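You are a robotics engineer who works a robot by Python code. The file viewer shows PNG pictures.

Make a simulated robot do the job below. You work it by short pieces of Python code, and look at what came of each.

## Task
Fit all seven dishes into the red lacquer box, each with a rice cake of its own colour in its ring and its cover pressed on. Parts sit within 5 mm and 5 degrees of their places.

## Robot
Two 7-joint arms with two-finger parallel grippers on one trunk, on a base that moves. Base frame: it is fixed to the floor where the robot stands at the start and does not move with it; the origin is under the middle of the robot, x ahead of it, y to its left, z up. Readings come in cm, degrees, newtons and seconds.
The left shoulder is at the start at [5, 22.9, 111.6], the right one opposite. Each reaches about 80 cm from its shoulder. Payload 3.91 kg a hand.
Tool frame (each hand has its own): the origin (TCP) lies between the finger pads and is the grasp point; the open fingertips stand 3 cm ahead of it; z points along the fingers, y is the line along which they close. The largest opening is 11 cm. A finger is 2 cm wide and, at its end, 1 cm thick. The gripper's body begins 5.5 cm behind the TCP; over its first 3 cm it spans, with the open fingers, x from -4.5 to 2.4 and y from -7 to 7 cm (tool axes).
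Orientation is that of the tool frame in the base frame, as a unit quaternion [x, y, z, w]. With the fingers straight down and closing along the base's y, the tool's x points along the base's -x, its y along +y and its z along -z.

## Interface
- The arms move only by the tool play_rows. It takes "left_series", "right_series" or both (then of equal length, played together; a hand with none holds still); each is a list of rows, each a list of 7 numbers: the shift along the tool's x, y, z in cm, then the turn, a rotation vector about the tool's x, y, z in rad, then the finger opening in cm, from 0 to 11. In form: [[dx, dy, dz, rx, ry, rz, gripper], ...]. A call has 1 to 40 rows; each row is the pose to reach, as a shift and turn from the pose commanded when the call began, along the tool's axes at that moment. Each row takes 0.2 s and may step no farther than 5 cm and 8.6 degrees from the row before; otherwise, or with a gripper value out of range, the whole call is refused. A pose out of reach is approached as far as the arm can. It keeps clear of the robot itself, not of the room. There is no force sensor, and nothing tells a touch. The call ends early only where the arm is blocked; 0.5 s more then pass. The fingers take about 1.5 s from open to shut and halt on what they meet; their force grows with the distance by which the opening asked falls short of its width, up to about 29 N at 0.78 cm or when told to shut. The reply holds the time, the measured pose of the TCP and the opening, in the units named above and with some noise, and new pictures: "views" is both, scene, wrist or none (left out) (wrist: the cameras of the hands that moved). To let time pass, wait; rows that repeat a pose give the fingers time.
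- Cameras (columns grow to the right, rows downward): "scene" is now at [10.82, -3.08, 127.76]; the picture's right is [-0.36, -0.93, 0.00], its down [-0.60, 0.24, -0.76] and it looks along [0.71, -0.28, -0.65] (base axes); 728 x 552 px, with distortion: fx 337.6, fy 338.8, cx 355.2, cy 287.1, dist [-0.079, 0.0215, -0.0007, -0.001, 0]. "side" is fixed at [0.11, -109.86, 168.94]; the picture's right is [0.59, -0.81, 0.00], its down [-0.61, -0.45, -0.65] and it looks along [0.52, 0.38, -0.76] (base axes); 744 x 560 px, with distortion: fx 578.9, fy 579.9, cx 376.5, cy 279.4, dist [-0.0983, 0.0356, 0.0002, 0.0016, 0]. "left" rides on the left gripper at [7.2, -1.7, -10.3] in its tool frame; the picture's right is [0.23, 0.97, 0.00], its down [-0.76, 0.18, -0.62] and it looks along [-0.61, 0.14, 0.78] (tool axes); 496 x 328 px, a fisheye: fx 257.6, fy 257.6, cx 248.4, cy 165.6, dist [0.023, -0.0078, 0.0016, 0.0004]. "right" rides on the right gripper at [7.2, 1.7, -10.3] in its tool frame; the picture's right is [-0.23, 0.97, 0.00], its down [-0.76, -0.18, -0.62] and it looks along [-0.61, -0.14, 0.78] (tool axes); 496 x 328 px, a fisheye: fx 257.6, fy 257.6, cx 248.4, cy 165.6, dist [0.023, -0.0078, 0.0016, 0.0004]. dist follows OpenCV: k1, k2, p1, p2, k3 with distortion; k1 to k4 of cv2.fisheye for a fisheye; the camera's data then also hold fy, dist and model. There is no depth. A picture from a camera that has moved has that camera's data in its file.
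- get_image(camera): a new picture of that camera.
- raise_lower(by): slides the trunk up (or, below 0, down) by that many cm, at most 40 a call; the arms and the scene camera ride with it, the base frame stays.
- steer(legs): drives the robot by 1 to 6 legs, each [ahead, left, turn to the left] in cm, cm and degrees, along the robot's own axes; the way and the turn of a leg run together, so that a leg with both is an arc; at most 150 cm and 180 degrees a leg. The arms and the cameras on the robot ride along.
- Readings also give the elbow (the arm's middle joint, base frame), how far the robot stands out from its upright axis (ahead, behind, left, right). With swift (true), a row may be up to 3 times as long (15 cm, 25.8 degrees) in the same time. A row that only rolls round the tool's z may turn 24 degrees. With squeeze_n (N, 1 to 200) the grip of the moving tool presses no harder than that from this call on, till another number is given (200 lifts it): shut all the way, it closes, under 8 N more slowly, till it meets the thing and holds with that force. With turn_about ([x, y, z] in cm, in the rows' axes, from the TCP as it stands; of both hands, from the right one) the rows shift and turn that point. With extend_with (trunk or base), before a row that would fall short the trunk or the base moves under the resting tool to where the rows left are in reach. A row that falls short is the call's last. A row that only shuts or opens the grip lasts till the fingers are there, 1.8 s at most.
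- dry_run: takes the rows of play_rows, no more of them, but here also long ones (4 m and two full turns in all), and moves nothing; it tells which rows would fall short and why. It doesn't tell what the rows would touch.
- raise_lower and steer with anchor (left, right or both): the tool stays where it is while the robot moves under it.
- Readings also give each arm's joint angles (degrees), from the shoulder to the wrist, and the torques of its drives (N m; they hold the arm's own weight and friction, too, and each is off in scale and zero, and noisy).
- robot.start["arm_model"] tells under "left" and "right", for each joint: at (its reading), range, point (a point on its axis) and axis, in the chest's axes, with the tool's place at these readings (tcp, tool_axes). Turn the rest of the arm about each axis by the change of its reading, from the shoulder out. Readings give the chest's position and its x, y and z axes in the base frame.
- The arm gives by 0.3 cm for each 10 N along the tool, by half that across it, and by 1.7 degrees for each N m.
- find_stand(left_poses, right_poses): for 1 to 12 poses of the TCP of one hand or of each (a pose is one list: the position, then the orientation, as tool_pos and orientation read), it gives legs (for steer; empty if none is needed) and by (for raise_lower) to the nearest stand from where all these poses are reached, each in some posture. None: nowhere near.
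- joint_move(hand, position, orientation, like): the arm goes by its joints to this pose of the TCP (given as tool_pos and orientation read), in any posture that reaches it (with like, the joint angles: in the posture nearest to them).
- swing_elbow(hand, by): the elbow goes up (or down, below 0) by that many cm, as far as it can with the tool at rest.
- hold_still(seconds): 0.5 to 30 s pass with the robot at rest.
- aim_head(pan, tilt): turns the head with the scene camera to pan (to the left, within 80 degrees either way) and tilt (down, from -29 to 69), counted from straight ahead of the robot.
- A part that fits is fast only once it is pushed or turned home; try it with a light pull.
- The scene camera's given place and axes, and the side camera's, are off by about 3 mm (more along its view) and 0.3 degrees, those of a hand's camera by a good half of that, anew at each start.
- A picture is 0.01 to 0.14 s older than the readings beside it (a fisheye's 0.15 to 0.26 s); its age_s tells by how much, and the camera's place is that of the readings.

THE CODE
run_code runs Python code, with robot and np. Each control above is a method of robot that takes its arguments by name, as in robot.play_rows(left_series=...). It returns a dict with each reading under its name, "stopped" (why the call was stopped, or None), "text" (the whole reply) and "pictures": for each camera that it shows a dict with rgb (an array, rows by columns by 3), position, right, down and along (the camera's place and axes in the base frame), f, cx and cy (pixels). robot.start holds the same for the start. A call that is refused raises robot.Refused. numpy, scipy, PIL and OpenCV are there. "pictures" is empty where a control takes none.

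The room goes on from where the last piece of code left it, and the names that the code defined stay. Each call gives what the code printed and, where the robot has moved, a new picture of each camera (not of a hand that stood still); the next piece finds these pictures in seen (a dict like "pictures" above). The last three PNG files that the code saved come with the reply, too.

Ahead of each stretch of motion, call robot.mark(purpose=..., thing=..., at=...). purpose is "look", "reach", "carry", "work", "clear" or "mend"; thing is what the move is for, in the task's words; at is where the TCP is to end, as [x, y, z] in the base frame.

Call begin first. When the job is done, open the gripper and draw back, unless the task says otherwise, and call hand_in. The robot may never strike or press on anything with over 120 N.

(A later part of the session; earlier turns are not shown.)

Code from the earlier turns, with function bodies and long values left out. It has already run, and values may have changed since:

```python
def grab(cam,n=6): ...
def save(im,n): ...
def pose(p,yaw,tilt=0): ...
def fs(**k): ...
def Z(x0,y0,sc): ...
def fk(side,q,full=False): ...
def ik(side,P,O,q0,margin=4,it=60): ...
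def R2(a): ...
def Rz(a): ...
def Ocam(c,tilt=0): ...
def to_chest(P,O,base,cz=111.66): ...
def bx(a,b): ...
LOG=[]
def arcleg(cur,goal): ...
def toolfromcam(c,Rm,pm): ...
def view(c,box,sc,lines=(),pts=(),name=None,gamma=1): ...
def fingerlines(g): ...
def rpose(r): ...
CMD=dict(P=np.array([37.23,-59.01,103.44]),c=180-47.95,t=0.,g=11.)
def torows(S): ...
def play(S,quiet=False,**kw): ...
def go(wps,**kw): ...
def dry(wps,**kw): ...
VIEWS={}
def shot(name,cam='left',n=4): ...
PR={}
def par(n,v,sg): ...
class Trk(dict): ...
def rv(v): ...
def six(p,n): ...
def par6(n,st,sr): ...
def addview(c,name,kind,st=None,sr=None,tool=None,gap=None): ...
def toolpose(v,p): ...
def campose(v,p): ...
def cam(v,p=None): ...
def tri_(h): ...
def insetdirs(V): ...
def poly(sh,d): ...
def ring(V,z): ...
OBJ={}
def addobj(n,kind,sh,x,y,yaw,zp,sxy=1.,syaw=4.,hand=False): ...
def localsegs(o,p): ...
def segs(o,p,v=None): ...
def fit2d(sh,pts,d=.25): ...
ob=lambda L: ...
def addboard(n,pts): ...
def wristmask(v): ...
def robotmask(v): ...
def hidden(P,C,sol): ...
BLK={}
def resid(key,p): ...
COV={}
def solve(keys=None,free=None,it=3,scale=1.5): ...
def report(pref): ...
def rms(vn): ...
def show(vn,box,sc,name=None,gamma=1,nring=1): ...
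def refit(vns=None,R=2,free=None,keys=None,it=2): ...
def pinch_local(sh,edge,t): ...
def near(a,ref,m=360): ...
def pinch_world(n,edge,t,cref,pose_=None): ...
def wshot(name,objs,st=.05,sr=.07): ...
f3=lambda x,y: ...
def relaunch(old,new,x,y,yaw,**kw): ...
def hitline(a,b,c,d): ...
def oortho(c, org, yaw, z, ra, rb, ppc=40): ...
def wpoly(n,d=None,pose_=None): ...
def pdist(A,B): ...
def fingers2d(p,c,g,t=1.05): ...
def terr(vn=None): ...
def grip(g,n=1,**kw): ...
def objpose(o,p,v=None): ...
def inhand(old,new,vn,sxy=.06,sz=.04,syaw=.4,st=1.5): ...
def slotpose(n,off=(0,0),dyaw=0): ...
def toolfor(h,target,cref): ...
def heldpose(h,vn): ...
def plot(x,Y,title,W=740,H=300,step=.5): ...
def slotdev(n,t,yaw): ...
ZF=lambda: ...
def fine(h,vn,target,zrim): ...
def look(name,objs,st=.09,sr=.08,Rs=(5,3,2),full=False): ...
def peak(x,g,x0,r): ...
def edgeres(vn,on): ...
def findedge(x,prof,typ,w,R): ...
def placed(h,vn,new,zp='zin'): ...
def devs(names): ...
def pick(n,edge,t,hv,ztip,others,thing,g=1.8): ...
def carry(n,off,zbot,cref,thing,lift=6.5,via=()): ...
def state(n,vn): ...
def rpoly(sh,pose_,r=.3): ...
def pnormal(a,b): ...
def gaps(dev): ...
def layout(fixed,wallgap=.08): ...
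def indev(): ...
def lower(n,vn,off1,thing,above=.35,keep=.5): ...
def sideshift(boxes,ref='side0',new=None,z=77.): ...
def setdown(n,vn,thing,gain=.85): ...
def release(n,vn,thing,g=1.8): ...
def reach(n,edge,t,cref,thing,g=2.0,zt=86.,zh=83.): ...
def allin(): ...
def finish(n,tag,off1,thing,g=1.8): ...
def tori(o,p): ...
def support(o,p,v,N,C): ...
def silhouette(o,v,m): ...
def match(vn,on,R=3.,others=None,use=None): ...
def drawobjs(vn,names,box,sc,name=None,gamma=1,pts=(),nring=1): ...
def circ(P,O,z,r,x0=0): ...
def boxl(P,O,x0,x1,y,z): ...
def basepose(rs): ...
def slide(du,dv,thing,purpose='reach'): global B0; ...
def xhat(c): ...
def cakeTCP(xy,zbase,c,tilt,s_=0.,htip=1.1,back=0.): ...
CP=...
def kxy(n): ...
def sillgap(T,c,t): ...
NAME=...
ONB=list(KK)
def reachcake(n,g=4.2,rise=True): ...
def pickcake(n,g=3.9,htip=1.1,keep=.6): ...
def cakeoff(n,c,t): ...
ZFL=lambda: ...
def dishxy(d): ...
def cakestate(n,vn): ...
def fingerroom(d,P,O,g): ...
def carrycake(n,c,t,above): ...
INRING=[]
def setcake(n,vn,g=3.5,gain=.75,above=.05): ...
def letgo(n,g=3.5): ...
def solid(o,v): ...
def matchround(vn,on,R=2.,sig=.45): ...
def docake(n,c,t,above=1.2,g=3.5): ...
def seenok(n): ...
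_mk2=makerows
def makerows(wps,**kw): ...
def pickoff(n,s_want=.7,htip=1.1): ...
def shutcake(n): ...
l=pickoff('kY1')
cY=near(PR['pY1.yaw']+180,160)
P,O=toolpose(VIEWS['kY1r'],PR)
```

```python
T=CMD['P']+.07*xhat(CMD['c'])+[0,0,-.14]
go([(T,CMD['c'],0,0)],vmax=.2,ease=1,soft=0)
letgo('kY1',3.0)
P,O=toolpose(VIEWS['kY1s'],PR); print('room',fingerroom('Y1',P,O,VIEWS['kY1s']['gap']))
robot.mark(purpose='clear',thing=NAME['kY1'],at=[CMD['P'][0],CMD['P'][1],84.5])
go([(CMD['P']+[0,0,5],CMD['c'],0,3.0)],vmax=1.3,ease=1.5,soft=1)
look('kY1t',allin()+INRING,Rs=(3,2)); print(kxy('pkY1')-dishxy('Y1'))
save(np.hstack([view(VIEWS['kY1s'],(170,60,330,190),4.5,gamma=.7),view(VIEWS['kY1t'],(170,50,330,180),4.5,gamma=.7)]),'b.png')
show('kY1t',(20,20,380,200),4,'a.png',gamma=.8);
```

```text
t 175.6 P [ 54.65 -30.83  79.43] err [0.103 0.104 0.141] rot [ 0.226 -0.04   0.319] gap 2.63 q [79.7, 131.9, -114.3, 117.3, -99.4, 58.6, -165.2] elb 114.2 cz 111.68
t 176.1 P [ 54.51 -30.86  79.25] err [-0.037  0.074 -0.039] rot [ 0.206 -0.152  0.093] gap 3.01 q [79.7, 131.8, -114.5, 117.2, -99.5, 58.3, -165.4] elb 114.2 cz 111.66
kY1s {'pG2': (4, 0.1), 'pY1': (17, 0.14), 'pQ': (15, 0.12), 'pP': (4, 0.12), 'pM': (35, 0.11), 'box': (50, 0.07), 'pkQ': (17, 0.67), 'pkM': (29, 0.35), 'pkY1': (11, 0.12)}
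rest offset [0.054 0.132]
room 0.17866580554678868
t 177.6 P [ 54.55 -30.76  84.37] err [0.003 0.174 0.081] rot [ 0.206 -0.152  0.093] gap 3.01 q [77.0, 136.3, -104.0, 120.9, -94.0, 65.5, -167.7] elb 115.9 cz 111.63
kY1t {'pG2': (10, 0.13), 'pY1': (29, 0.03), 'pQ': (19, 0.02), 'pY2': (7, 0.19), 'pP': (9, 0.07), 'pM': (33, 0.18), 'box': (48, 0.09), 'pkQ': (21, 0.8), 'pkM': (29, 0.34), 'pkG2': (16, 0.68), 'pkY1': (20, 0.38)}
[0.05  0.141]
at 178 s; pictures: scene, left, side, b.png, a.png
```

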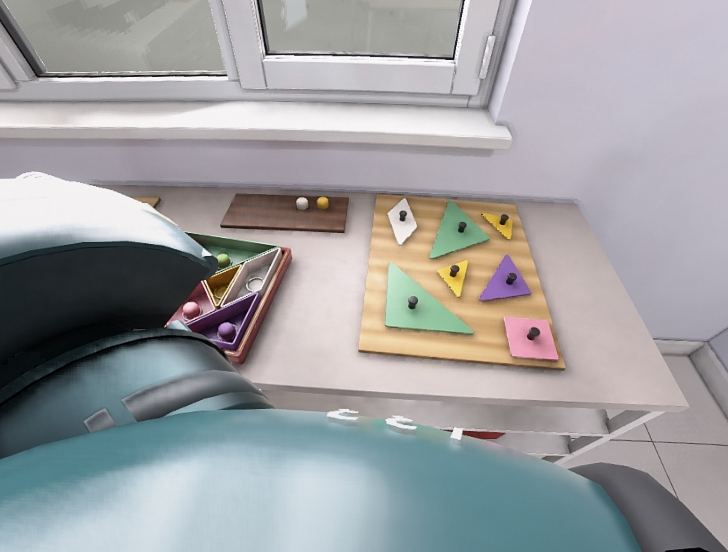

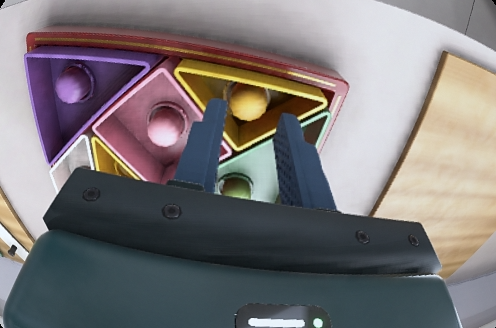

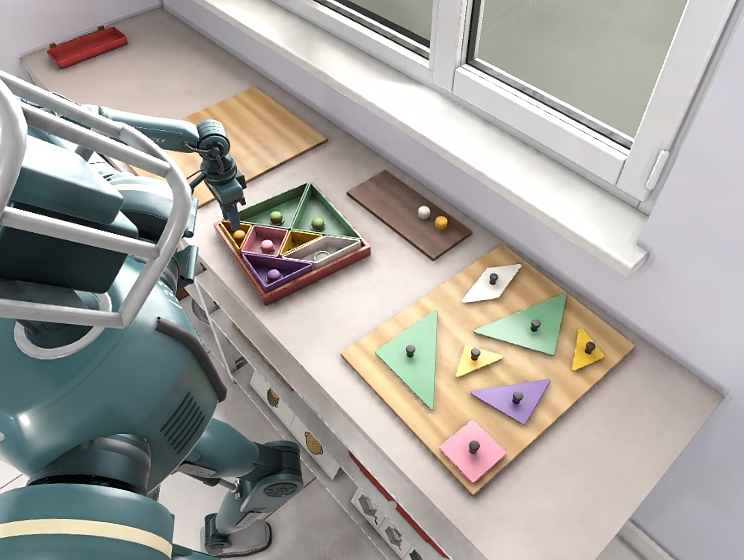

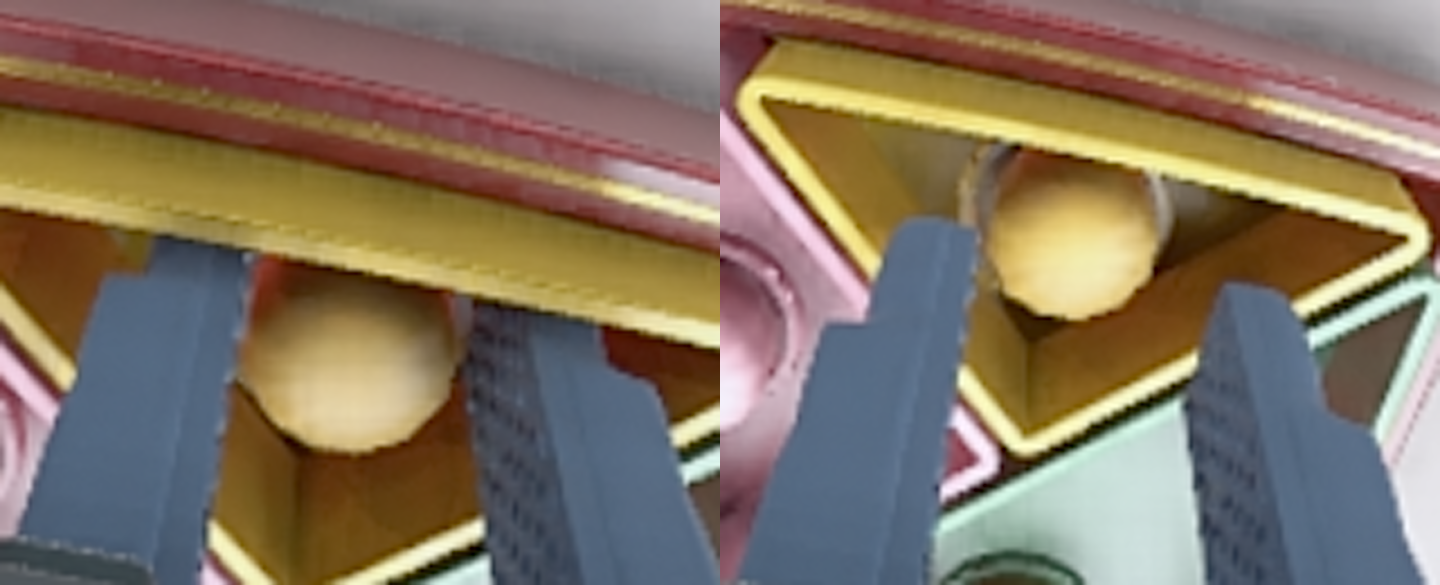

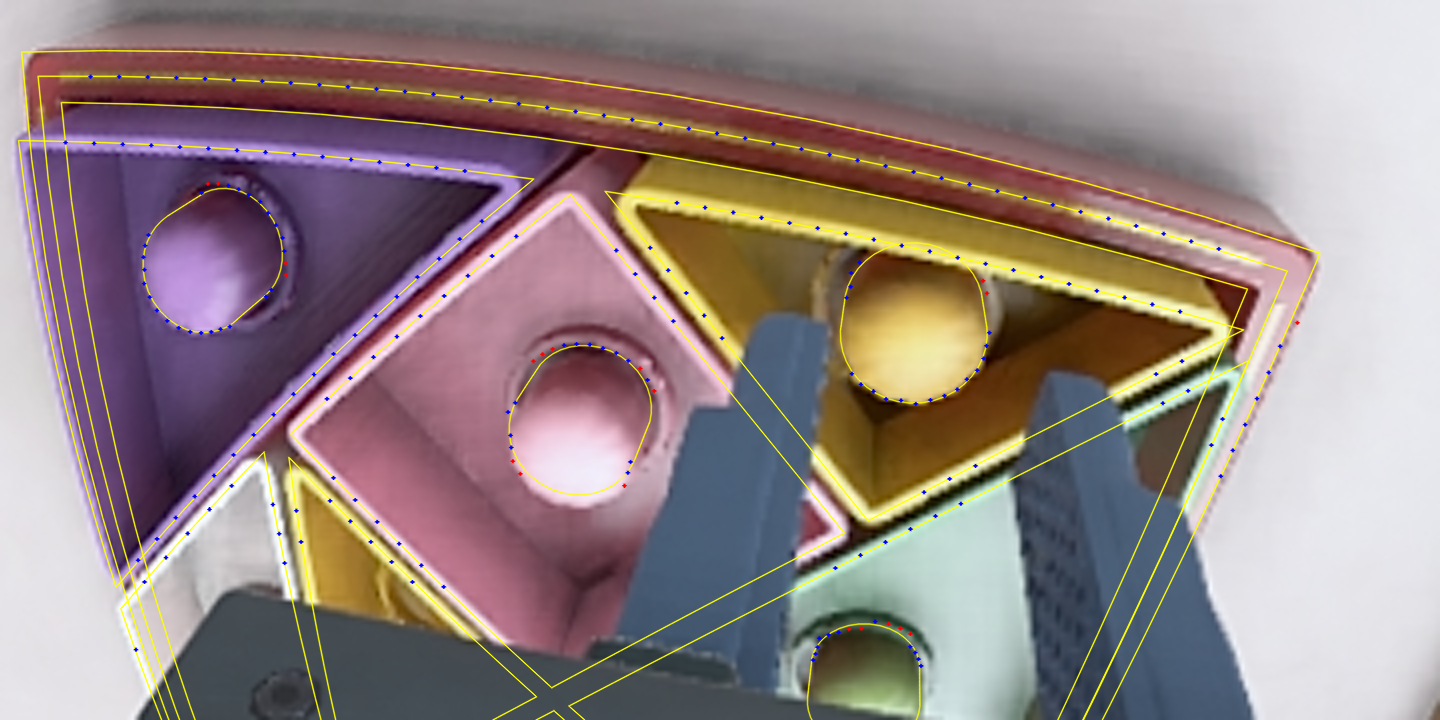

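```python
reachcake('kP',g=3.9,rise=False); assert seenok('kP')
docake('kP',240,-13,above=2.4,g=3.4)
```

```text
t 180.8 P [ 85.81 -59.68  81.37] err [ 0.06   0.033 -0.098] rot [ 0.345  0.08  -0.043] gap 3.91 q [78.8, 61.6, -97.3, 52.4, -91.2, 62.4, -147.3] elb 108.45 cz 111.62
kPh {'kP': (32, 0.23), 'kY2': (26, 0.25), 'bK': (68, 0.14)}
kP.x=87.00(0.01)  kP.y=-59.89(0.01)  kP.yaw=0.00(nan)
v_kPh.x=-0.08(0.02)  v_kPh.rx=0.05(0.06)  v_kPh.y=0.02(0.01)  v_kPh.ry=-0.01(0.08)  v_kPh.z=-0.04(0.02)  v_kPh.rz=0.03(0.07)
t 182.0 P [ 86.37 -59.9   78.9 ] err [ 0.027 -0.076 -0.118] rot [ 0.485  0.07  -0.257] gap 3.91 q [75.4, 57.9, -96.7, 45.8, -89.2, 59.7, -150.3] elb 106.78 cz 111.62
t 183.3 P [ 86.37 -59.88  78.89] err [ 0.027 -0.056 -0.128] rot [ 0.485  0.07  -0.257] gap 2.63 q [75.4, 57.9, -96.7, 45.8, -89.2, 59.7, -150.3] elb 106.8 cz 111.62
kPg {'kPc': (17, 0.33), 'kY2': (32, 0.33), 'bK': (62, 0.09)}
kP.x=87.00(0.01)  kP.y=-59.89(0.01)  kP.yaw=0.00(nan)
kPc.x=86.99(0.02)  kPc.y=-59.93(0.03)  kPc.yaw=0.00(nan)
hkP.x=-0.05(nan)  hkP.y=-0.02(nan)  hkP.yaw=-171.63(nan)  hkP.z=-3.93(nan)  hkP.rx=0.45(nan)  hkP.ry=-12.89(nan)
t 187.0 P [ 61.79 -50.22  81.68] err [-0.01  -0.03   0.025] rot [ 0.111 -0.055 -0.209] gap 2.63 q [75.4, 93.8, -99.5, 118.2, -110.5, 77.9, -43.0] elb 111.54 cz 111.62
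kPp {'hkP': (17, 0.28), 'pG1': (29, 0.09), 'pQ': (9, 0.04), 'pY2': (17, 0.08), 'pP': (49, 0.09), 'pM': (38, 0.09), 'box': (49, 0.06), 'pkQ': (8, 0.93), 'pkM': (25, 0.69)}
cake-ring [ 0.023 -0.03 ] (tool x,y) [0.015 0.035] above floor 2.40 tilt [-0.516  0.167] finger room 0.96 err [ 0.014 -0.01  -0.009]
t 188.5 P [ 61.77 -50.17  79.39] err [-0.013 -0.003  0.088] rot [ 0.111 -0.055 -0.209] gap 2.63 q [73.0, 92.0, -101.2, 116.3, -112.4, 74.2, -41.7] elb 110.99 cz 111.63
kPr {'hkP': (7, 0.24), 'pG1': (20, 0.11), 'pQ': (5, 0.07), 'pY2': (11, 0.25), 'pP': (51, 0.1), 'pM': (39, 0.09), 'box': (53, 0.05), 'pkM': (22, 0.73)}
cake-ring [0.055 0.001] (tool x,y) [-0.029  0.047] above floor 0.12 tilt [-0.493  0.116] finger room 1.00 err [ 0.064 -0.004  0.052]
t 189.3 P [ 61.84 -50.12  79.13] err [ 0.057  0.047 -0.172] rot [ 0.111 -0.055 -0.209] gap 3.36 q [72.8, 91.8, -101.4, 116.2, -112.6, 73.9, -41.6] elb 111.16 cz 111.62
kPs {'pG1': (18, 0.09), 'pQ': (3, 0.1), 'pY2': (10, 0.2), 'pP': (48, 0.08), 'pM': (35, 0.1), 'box': (54, 0.03), 'pkM': (22, 0.88), 'pkP': (14, 0.16)}
rest offset [0.079 0.154]
at 189 s; pictures: scene, left, side, kP.png
```

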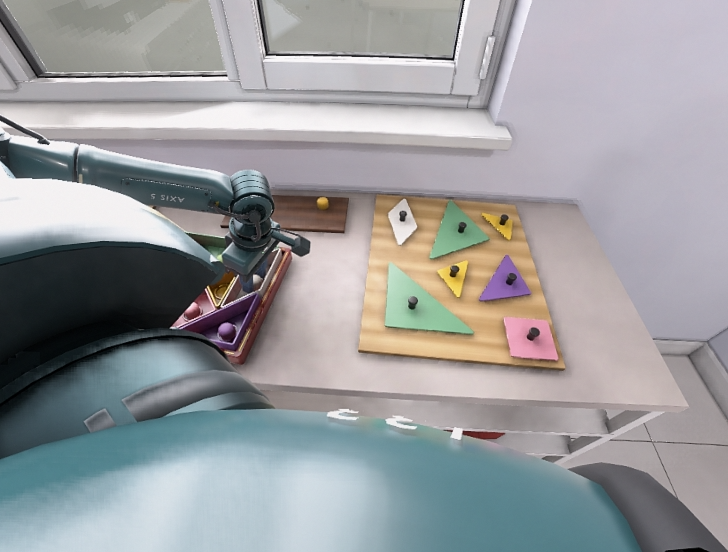

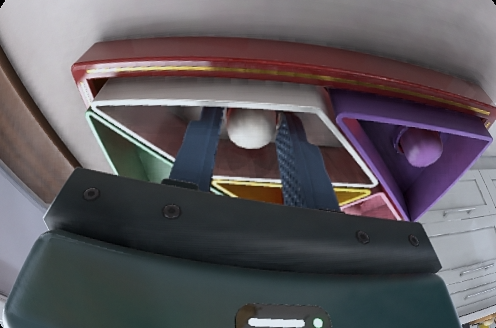

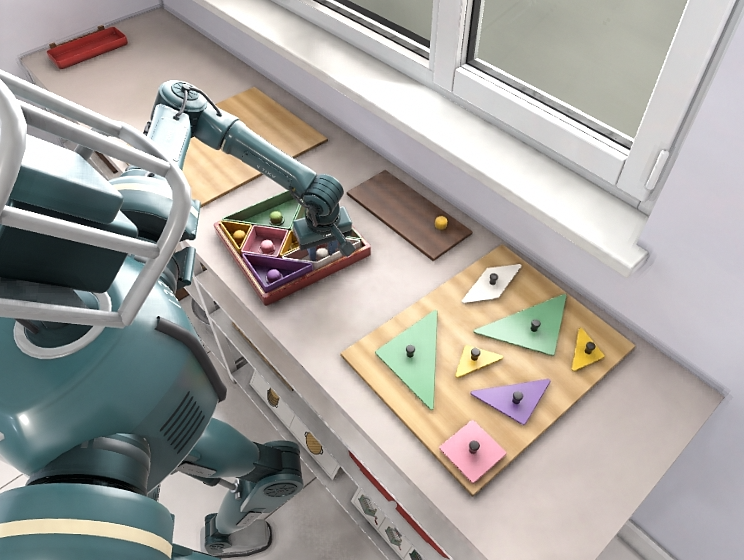

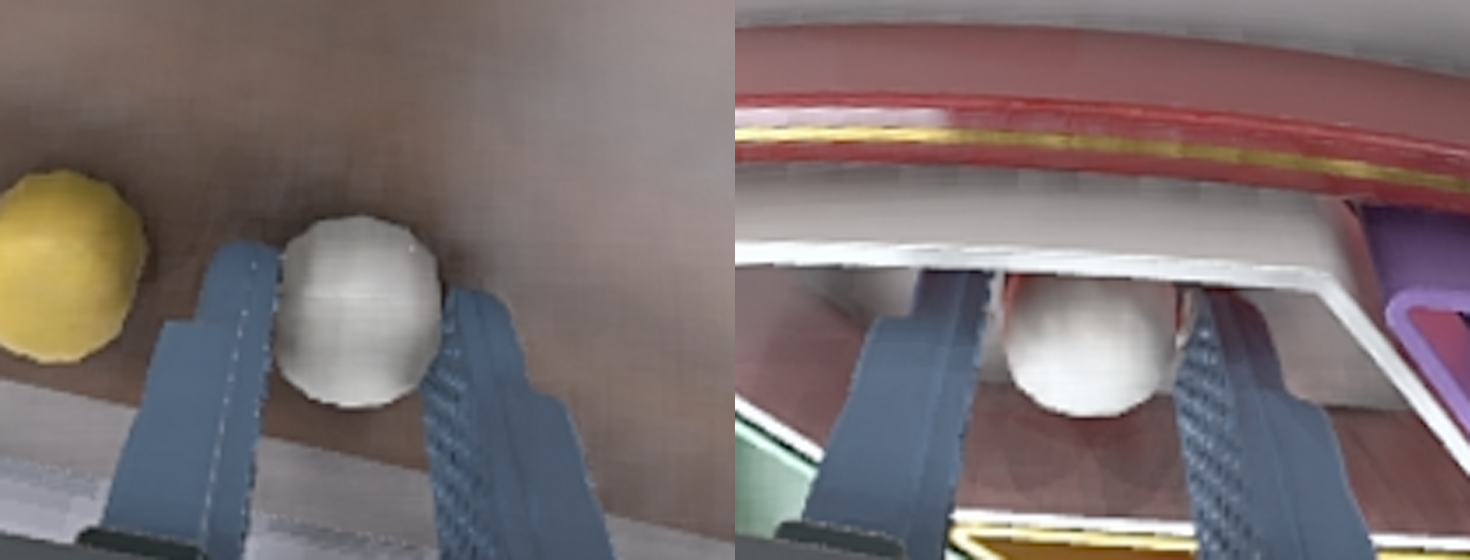

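```python
CP['kY2']=(168,-8,.74); print([sillgap(cakeTCP(kxy('kY2'),PR['zk'],168,-8,.74,back=b),168,-8) for b in(0,2.5,5)])
reachcake('kY2',g=3.9); assert seenok('kY2')
l=pickoff('kY2',.72,1.05)
if -.9<l[0]<-.62: shutcake('kY2'); show('kY2g',(150,50,360,200),6,'a.png',gamma=.8)
```

```text
[1.2, 1.0, 1.0]
t 193.2 P [ 84.83 -64.67  81.25] err [-0.181 -0.025 -0.204] rot [0.373 0.118 0.282] gap 3.96 q [78.3, 52.2, -94.6, 42.3, -88.4, 68.5, -153.1] elb 107.45 cz 111.62
kY2h {'kY2': (32, 0.22), 'bK': (69, 0.2)}
kY2.x=86.49(0.01)  kY2.y=-64.96(0.01)  kY2.yaw=0.00(nan)
v_kY2h.x=0.17(0.02)  v_kY2h.rx=-0.03(0.06)  v_kY2h.y=0.09(0.01)  v_kY2h.ry=-0.02(0.08)  v_kY2h.z=-0.09(0.03)  v_kY2h.rz=0.01(0.07)
t 194.6 P [ 85.58 -64.82  78.86] err [ 0.187 -0.043 -0.208] rot [0.373 0.118 0.282] gap 3.96 q [75.2, 47.9, -93.6, 34.1, -86.7, 66.4, -157.2] elb 105.96 cz 111.62
kY2i {'kY2': (32, 0.27), 'bK': (60, 0.12)}
cake in tool [-0.602 -0.036  2.58 ] tip height 0.9019556123821673
at 195 s; pictures: scene, left, side
```

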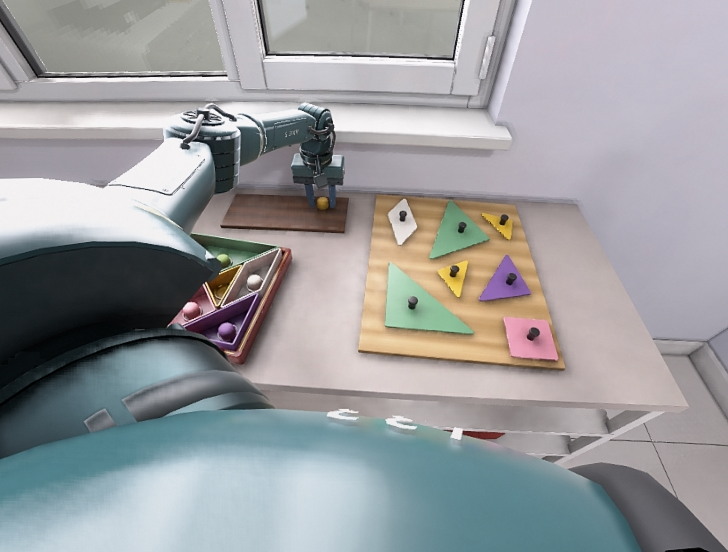

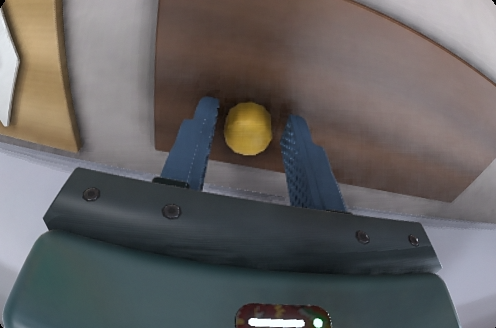

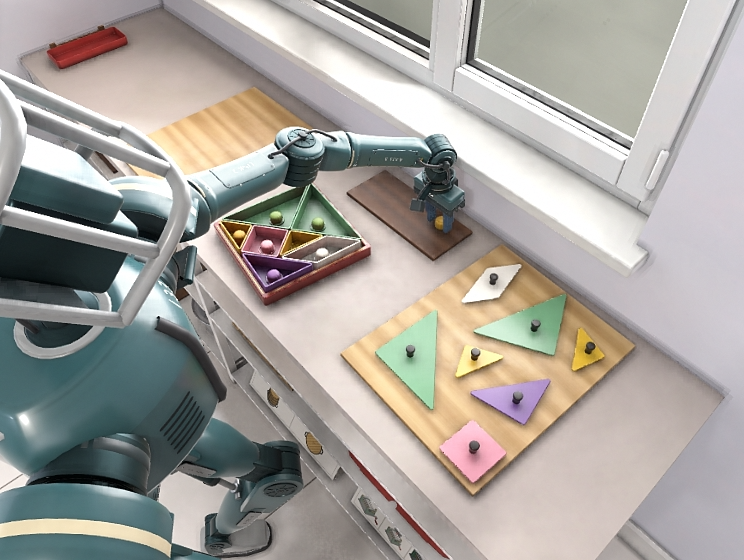

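```python
go([(CMD['P']+.1*xhat(168)+[0,0,.08],168,-8,CMD['g'])],vmax=.2,ease=1,soft=1)
n='kY2'; look(n+'j',ONB+['bK'],Rs=(3,2)); P,O=toolpose(VIEWS[n+'j'],PR); l=O.T@(np.r_[kxy(n),PR['zk']+1.4]-P); print('cake in tool',l,'tip height',(P+3*O[:,2])[2]-PR['zk'])
if -.9<l[0]<-.62: shutcake('kY2'); show('kY2g',(150,50,360,200),6,'a.png',gamma=.8)
```

```text
t 195.4 P [ 85.25 -64.68  79.02] err [-0.046  0.077 -0.128] rot [0.381 0.117 0.169] gap 3.96 q [75.4, 49.1, -93.9, 36.5, -87.2, 66.4, -155.9] elb 106.04 cz 111.62
kY2j {'kY2': (32, 0.31), 'bK': (70, 0.17)}
cake in tool [-0.777 -0.135  2.74 ] tip height 1.0374069790259597
t 196.5 P [ 85.25 -64.73  79.04] err [-0.046  0.027 -0.108] rot [ 0.271  0.014 -0.066] gap 2.67 q [75.4, 49.1, -93.9, 36.4, -87.2, 66.4, -156.3] elb 106.04 cz 111.62
kY2g {'kY2c': (18, 0.4), 'bK': (70, 0.24)}
kY2.x=86.48(0.01)  kY2.y=-64.96(0.00)  kY2.yaw=0.00(nan)
kY2c.x=86.46(0.03)  kY2c.y=-64.87(0.03)  kY2c.yaw=0.00(nan)
hkY2.x=-0.93(nan)  hkY2.y=-0.02(nan)  hkY2.yaw=-167.80(nan)  hkY2.z=-4.04(nan)  hkY2.rx=0.25(nan)  hkY2.ry=-7.95(nan)
at 197 s; pictures: scene, left, side, a.png
```

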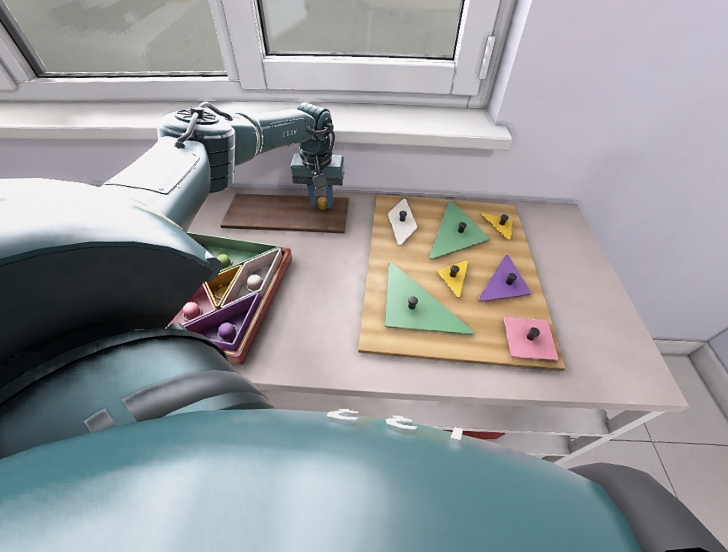

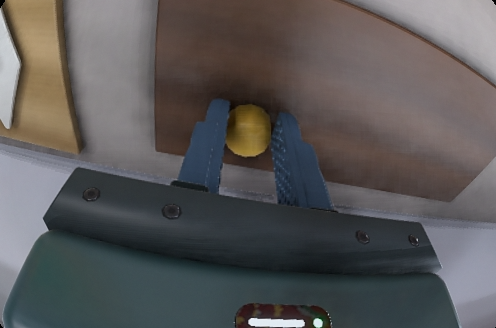

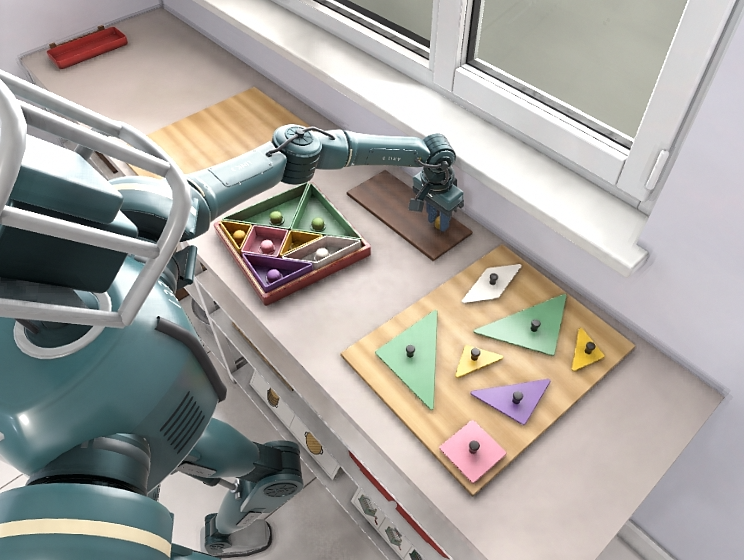

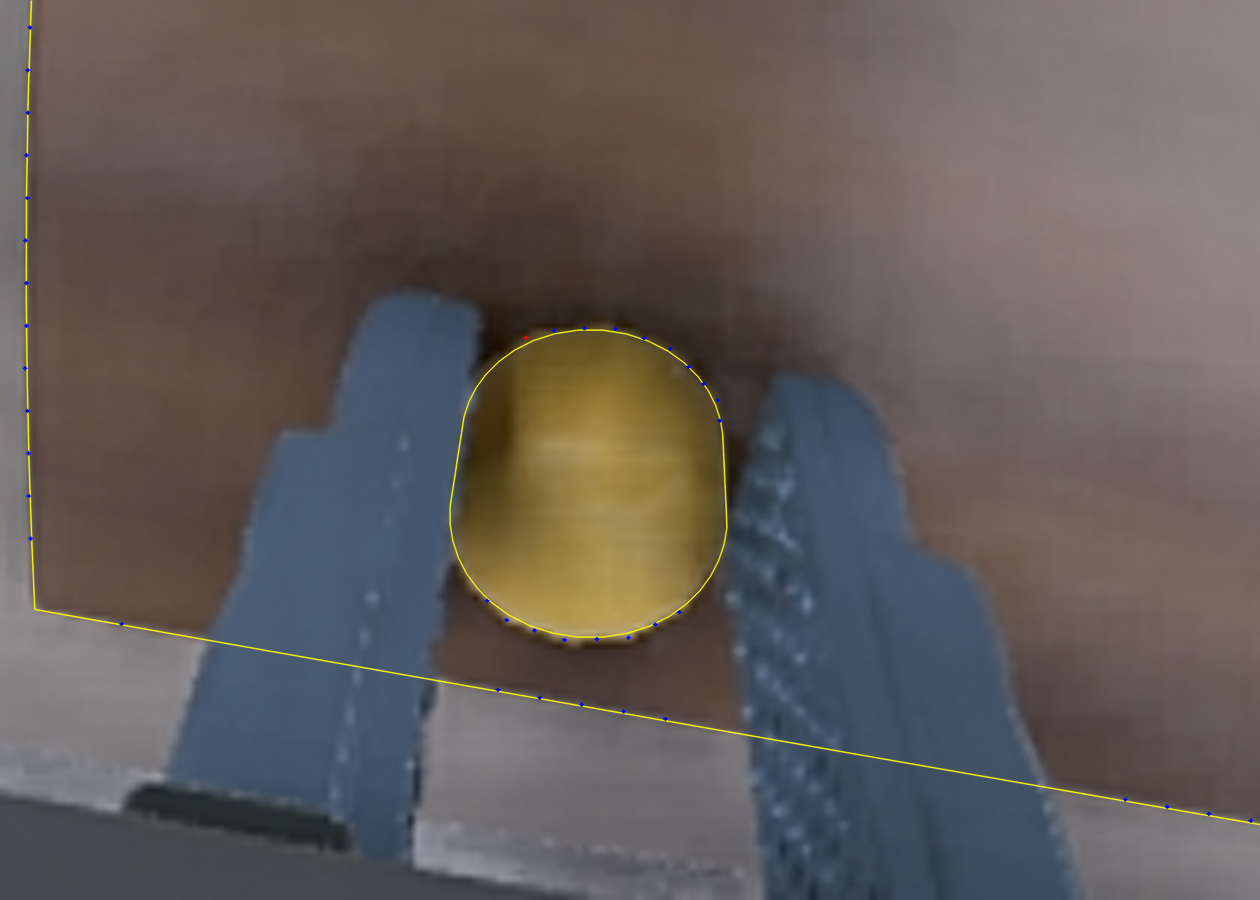

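```python
cY=near(PR['pY2.yaw']+180,250)
dv,h=carrycake('kY2',cY,-3,2.75); report(['hkY2'])
P,O=toolpose(VIEWS['kY2p'],PR)
for dx in(-.1,0,.1): print(dx,fingerroom('Y2',P-np.r_[dv,0]+dx*xhat(cY),O,2.67),fingerroom('Y2',P-np.r_[dv,0]+dx*xhat(cY),O,3.05))
show('kY2p',(100,20,400,220),4.5,'a.png',gamma=.8);
```

```text
t 200.7 P [ 60.76 -44.36  82.06] err [-0.064  0.    -0.171] rot [0.321 0.15  0.012] gap 2.67 q [83.3, 108.4, -106.3, 117.5, -101.4, 71.2, -51.2] elb 111.94 cz 111.63
kY2p {'hkY2': (15, 0.51), 'pG1': (40, 0.09), 'pG2': (2, 0.11), 'pY1': (1, 0.29), 'pQ': (13, 0.17), 'pY2': (27, 0.07), 'pP': (45, 0.09), 'pM': (53, 0.14), 'box': (20, 0.06), 'pkG1': (32, 0.93), 'pkQ': (5, 1.4), 'pkM': (31, 0.63), 'pkP': (24, 0.53)}
cake-ring [-0.02   0.078] (tool x,y) [-0.066 -0.046] above floor 2.65 tilt [1.902 4.266] finger room 0.19 err [ 0.031  0.049 -0.122]
hkY2.x=-0.91(0.03)  hkY2.y=-0.05(0.03)  hkY2.yaw=-167.80(nan)  hkY2.z=-4.02(0.03)  hkY2.rx=-0.04(0.92)  hkY2.ry=-7.93(0.89)
-0.1 0.13448878326720926 0.0002497666913341412
0 0.2052032812494362 0.07096426467356132
0.1 0.21087000035563186 0.1416787626557885
at 201 s; pictures: scene, left, side, a.png
```

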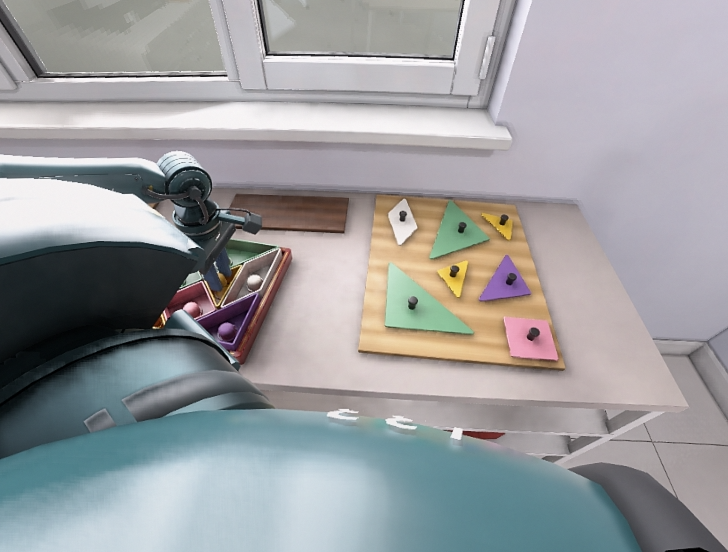

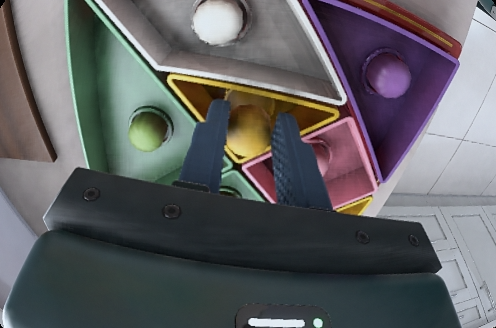

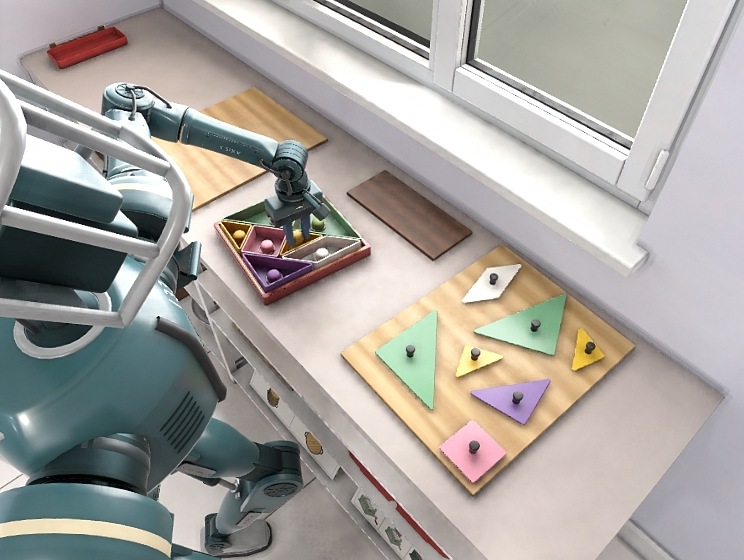

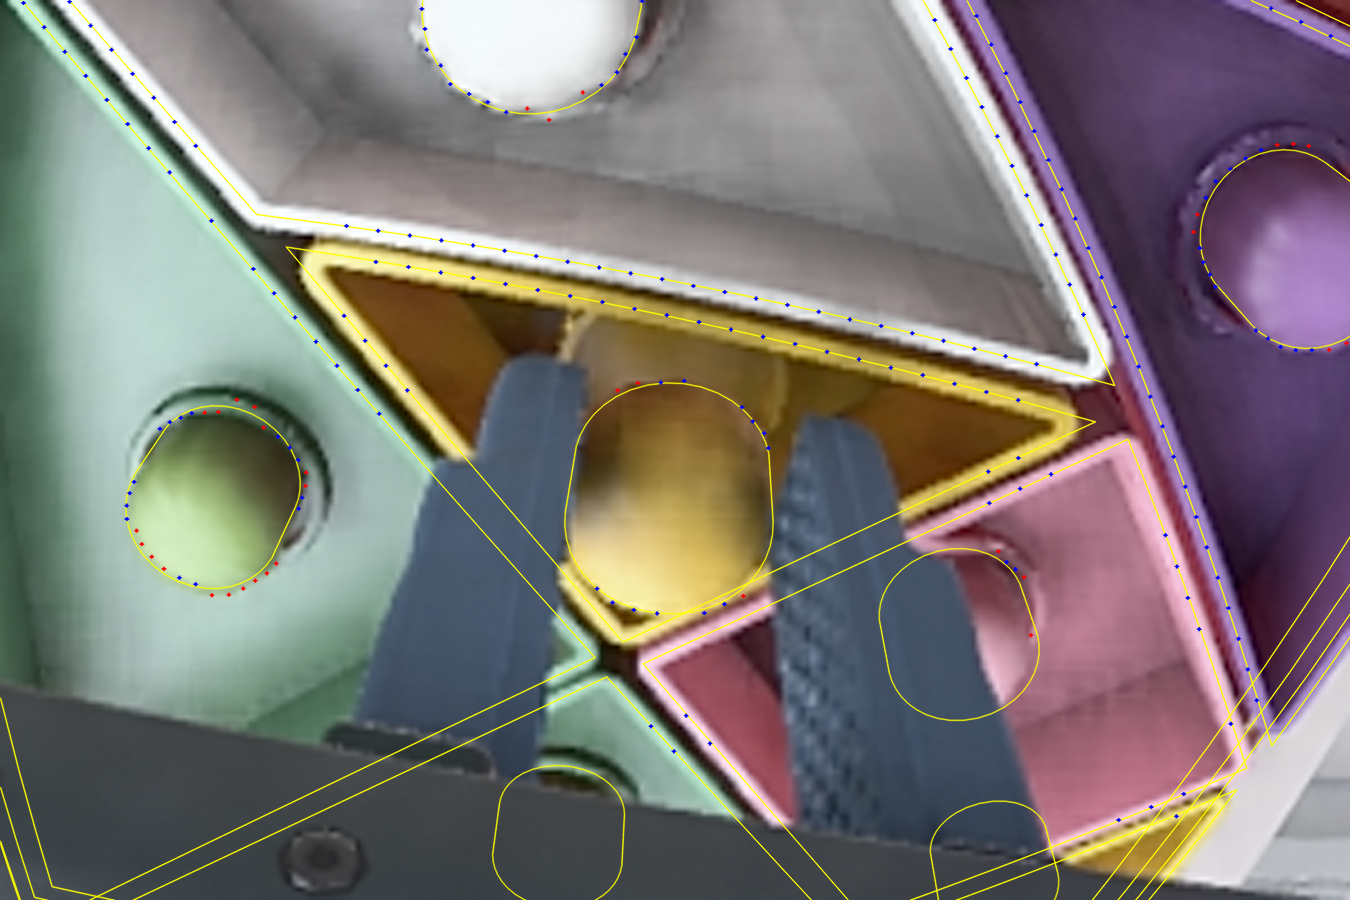

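```python
T=CMD['P']+np.r_[-.6*dv,0]+.05*xhat(cY); T2=T+[0,0,.2-h]
robot.mark(purpose='carry',thing=NAME['kY2'],at=[float(x) for x in T2])
go([(T+[0,0,-.25],cY,-3,0),(T2,cY,-3,0)],vmax=[.25,.55],ease=1.5,soft=2)
look('kY2r',['hkY2']+allin()+INRING,Rs=(4,2)); dv,h=cakestate('kY2','kY2r')
P,O=toolpose(VIEWS['kY2r'],PR); print('room when open',fingerroom('Y2',P,O,3.05)); print(LOG[-2]['left_joint torques'],LOG[-1]['left_joint torques'])
show('kY2r',(100,20,400,220),4.5,'a.png',gamma=.8);
```

```text
t 202.6 P [ 60.9  -44.45  79.65] err [ 0.082  0.004 -0.13 ] rot [0.321 0.15  0.012] gap 2.67 q [81.4, 105.9, -109.5, 115.5, -103.0, 66.3, -49.8] elb 112.03 cz 111.63
kY2r {'hkY2': (8, 0.19), 'pG1': (41, 0.1), 'pQ': (12, 0.08), 'pY2': (23, 0.06), 'pP': (45, 0.07), 'pM': (59, 0.13), 'box': (28, 0.08), 'pkG1': (25, 0.98), 'pkQ': (5, 0.66), 'pkM': (31, 0.65), 'pkP': (31, 0.46)}
cake-ring [ 0.093 -0.08 ] (tool x,y) [0.043 0.115] above floor 0.19 tilt [1.857 4.289] finger room 0.17 err [ 0.134 -0.01  -0.139]
room when open 0.03195751889198806
[1.63, 0.66, 5.44, 0.14, 0.07, 0.2, -0.02] [1.66, 2.3, 5.11, 0.57, -0.04, 0.19, 0.0]
at 203 s; pictures: scene, left, side, a.png
```

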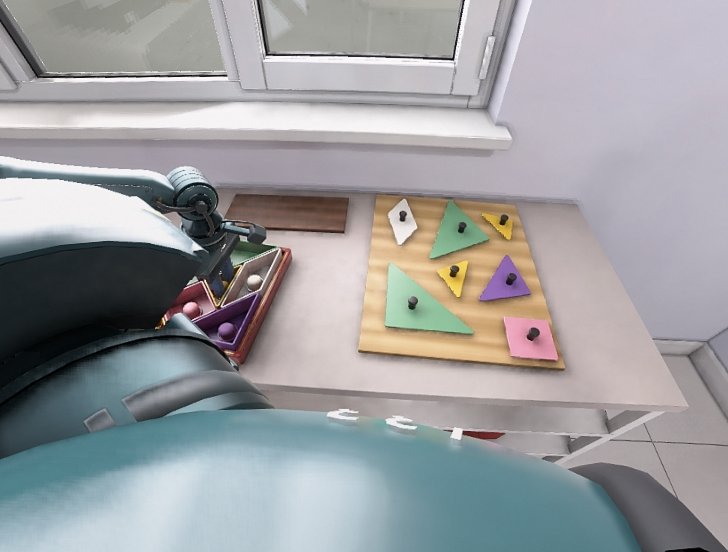

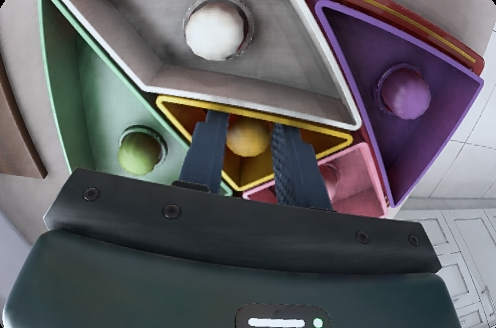

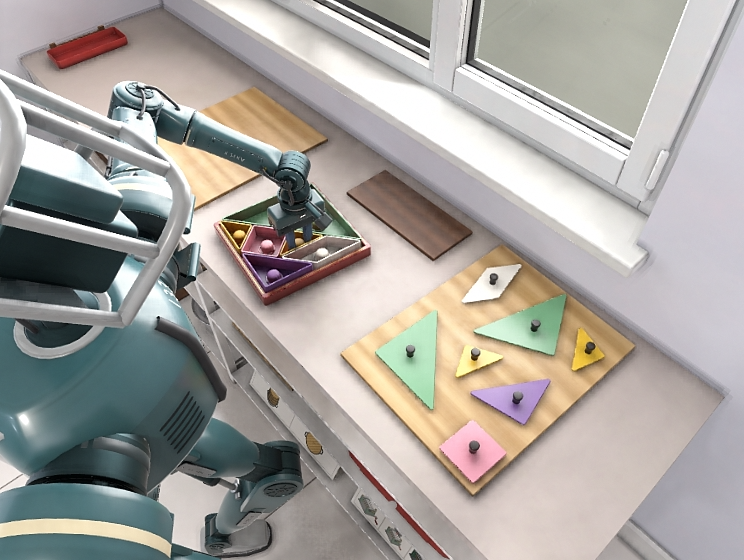

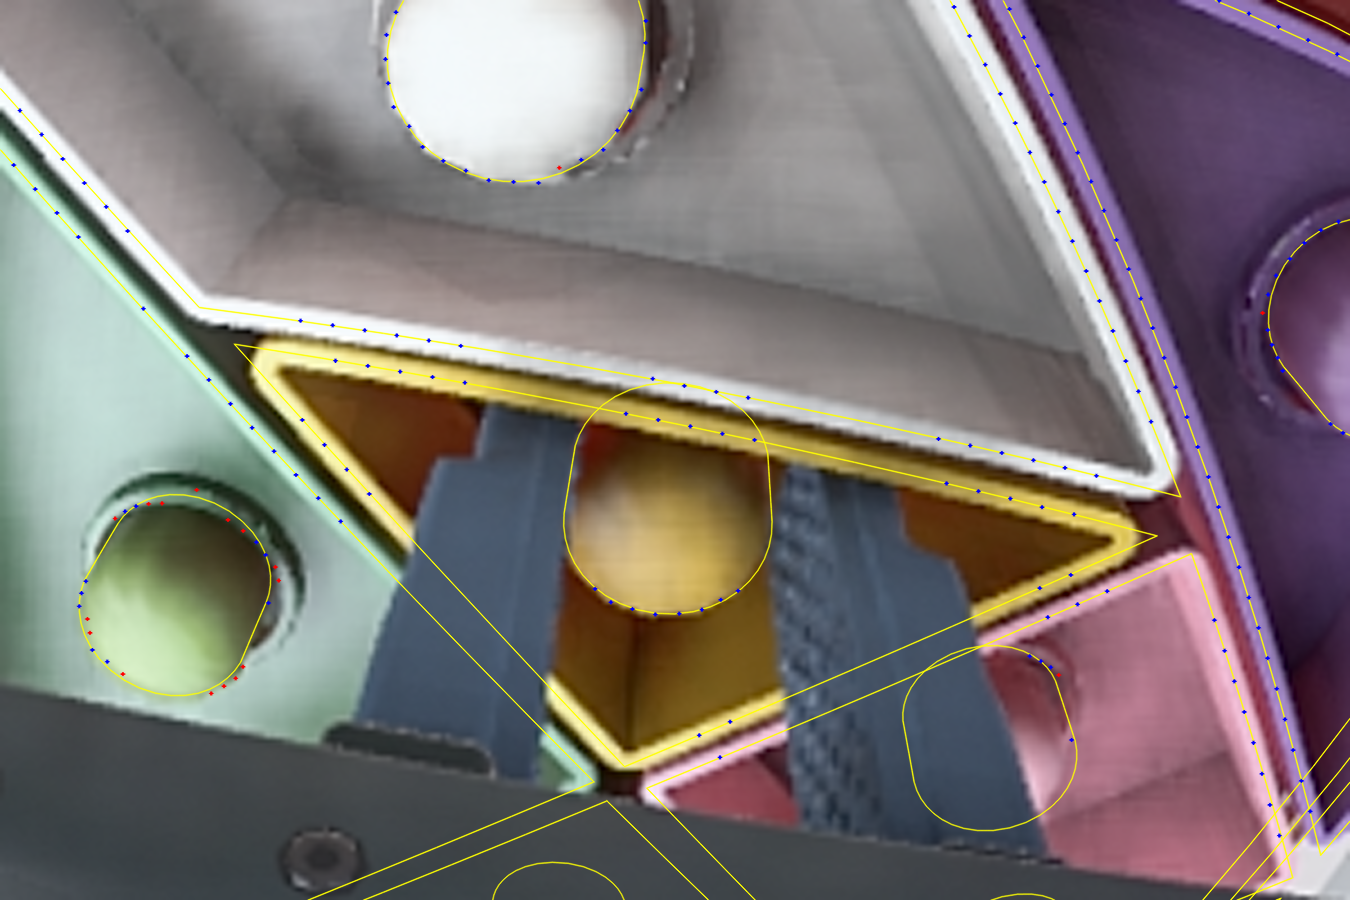

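```python
letgo('kY2',3.02)
go([(CMD['P']+[0,0,3.2],CMD['c'],-3,3.02),(CMD['P']+[0,0,6.5],CMD['c'],0,3.02)],vmax=[1.3,2.0],ease=1.5,soft=1)
look('kY2t',allin()+INRING,Rs=(3,2))
sd3=addview(grab('side',8),'side3','side'); sd3['objs']=allin()+INRING
# refit each cake from its upper outline only, with its own height
_sil=silhouette; TOP=[False]
def silhouette(o,v,m):
    N,X=_sil(o,v,m*2 if TOP[0] else m)
    if TOP[0]:
        k=X[:,2]>objpose(o,PR,v)[0][2]+1.2; return N[k],X[k]
    return N,X
for n in INRING: par('z'+n,75.45,.4); OBJ[n]['zp']='z'+n
for v in VIEWS.values():
    if v['kind']=='left' and 'pG1' in v.get('objs',[]): pass
TOP[0]=True
kv=[(vn,n) for vn in VIEWS for n in VIEWS[vn].get('objs',[]) if n in INRING]
for R in(4,2.5,2):
    for k in kv: match(*k,R)
    solve(kv,lambda n:n.startswith('pk') or n.startswith('zpk'),2)
TOP[0]=False
for n in INRING: print(n,'off',kxy(n)-dishxy(n[2:]),'z %.2f(%.2f)'%(PR['z'+n],COV['z'+n]),[(k[0],len(BLK[k]['sig'])) for k in kv if k[1]==n and k in BLK])
print(gaps(indev()))
show('kY2t',(60,0,460,220),3.7,'a.png',gamma=.8); view(sd3,(210,180,380,305),8,name='b.png');
```

```text
t 203.2 P [ 60.9  -44.45  79.65] err [ 0.082  0.004 -0.13 ] rot [0.321 0.15  0.012] gap 3.06 q [81.4, 105.9, -109.5, 115.5, -103.0, 66.3, -49.8] elb 112.03 cz 111.63
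kY2s {'pG1': (41, 0.13), 'pQ': (12, 0.06), 'pY2': (22, 0.06), 'pP': (46, 0.07), 'pM': (59, 0.12), 'box': (28, 0.08), 'pkG1': (24, 0.82), 'pkM': (30, 0.64), 'pkP': (30, 0.37), 'pkY2': (11, 0.1)}
rest offset [0.184 0.13 ]
t 204.9 P [ 60.76 -44.38  86.09] err [-0.058  0.074 -0.19 ] rot [ 0.065 -0.094 -0.06 ] gap 3.06 q [86.5, 112.3, -100.6, 119.2, -95.8, 77.4, -55.1] elb 112.19 cz 111.61
kY2t {'pG1': (30, 0.07), 'pG2': (6, 0.05), 'pY1': (3, 0.09), 'pQ': (12, 0.11), 'pY2': (28, 0.02), 'pP': (35, 0.08), 'pM': (44, 0.06), 'box': (37, 0.13), 'pkG1': (32, 0.65), 'pkQ': (6, 0.78), 'pkM': (30, 0.54), 'pkG2': (10, 0.3), 'pkP': (27, 0.27), 'pkY2': (24, 0.33)}
pkG1 off [-0.047 -0.101] z 75.45(0.01) [('kG1s', 26), ('kG2p', 32), ('kG2r', 33), ('kG2s', 32), ('kY2p', 33), ('kY2r', 21), ('kY2s', 21), ('kY2t', 33), ('side3', 28)]
pkQ off [ 0.196 -0.06 ] z 75.43(0.01) [('kQs', 34), ('kY1p', 33), ('kY1r', 13), ('kY1s', 5), ('kY1t', 32), ('kPp', 17), ('kY2r', 4), ('side3', 32)]
pkM off [-0.062 -0.028] z 75.44(0.01) [('kMs', 26), ('kY1p', 33), ('kY1r', 32), ('kY1s', 32), ('kY1t', 29), ('kPp', 32), ('kPr', 33), ('kPs', 33), ('kY2p', 34), ('kY2r', 34), ('kY2s', 34), ('kY2t', 34), ('side3', 32)]
pkG2 off [0.121 0.168] z 75.31(0.08) [('kG2s', 33), ('side3', 19)]
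pkY1 off [0.017 0.139] z 75.42(0.05) [('kY1s', 22), ('kY1t', 28), ('side3', 31)]
pkP off [0.044 0.011] z 75.50(0.02) [('kPs', 25), ('kY2p', 36), ('kY2r', 41), ('kY2s', 41), ('kY2t', 39), ('side3', 33)]
pkY2 off [0.168 0.006] z 75.50(0.05) [('kY2s', 23), ('kY2t', 31), ('side3', 32)]
{'G1-G2': 0.14, 'G1-Y2': 0.25, 'G1-P': 0.13, 'G2-Y1': 0.31, 'G2-Q': 0.31, 'Y1-Q': 0.21, 'Q-Y2': 0.21, 'Q-M': 0.23, 'Y2-P': 0.1, 'P-M': 0.11, 'G1|': -0.03, 'G2|': -0.01, 'Y1|': 0.1, 'Q|': 0.33, 'Y2|': 6.1, 'P|': 0.08, 'M|': 0.08}
at 205 s; pictures: scene, left, side, a.png, b.png
```

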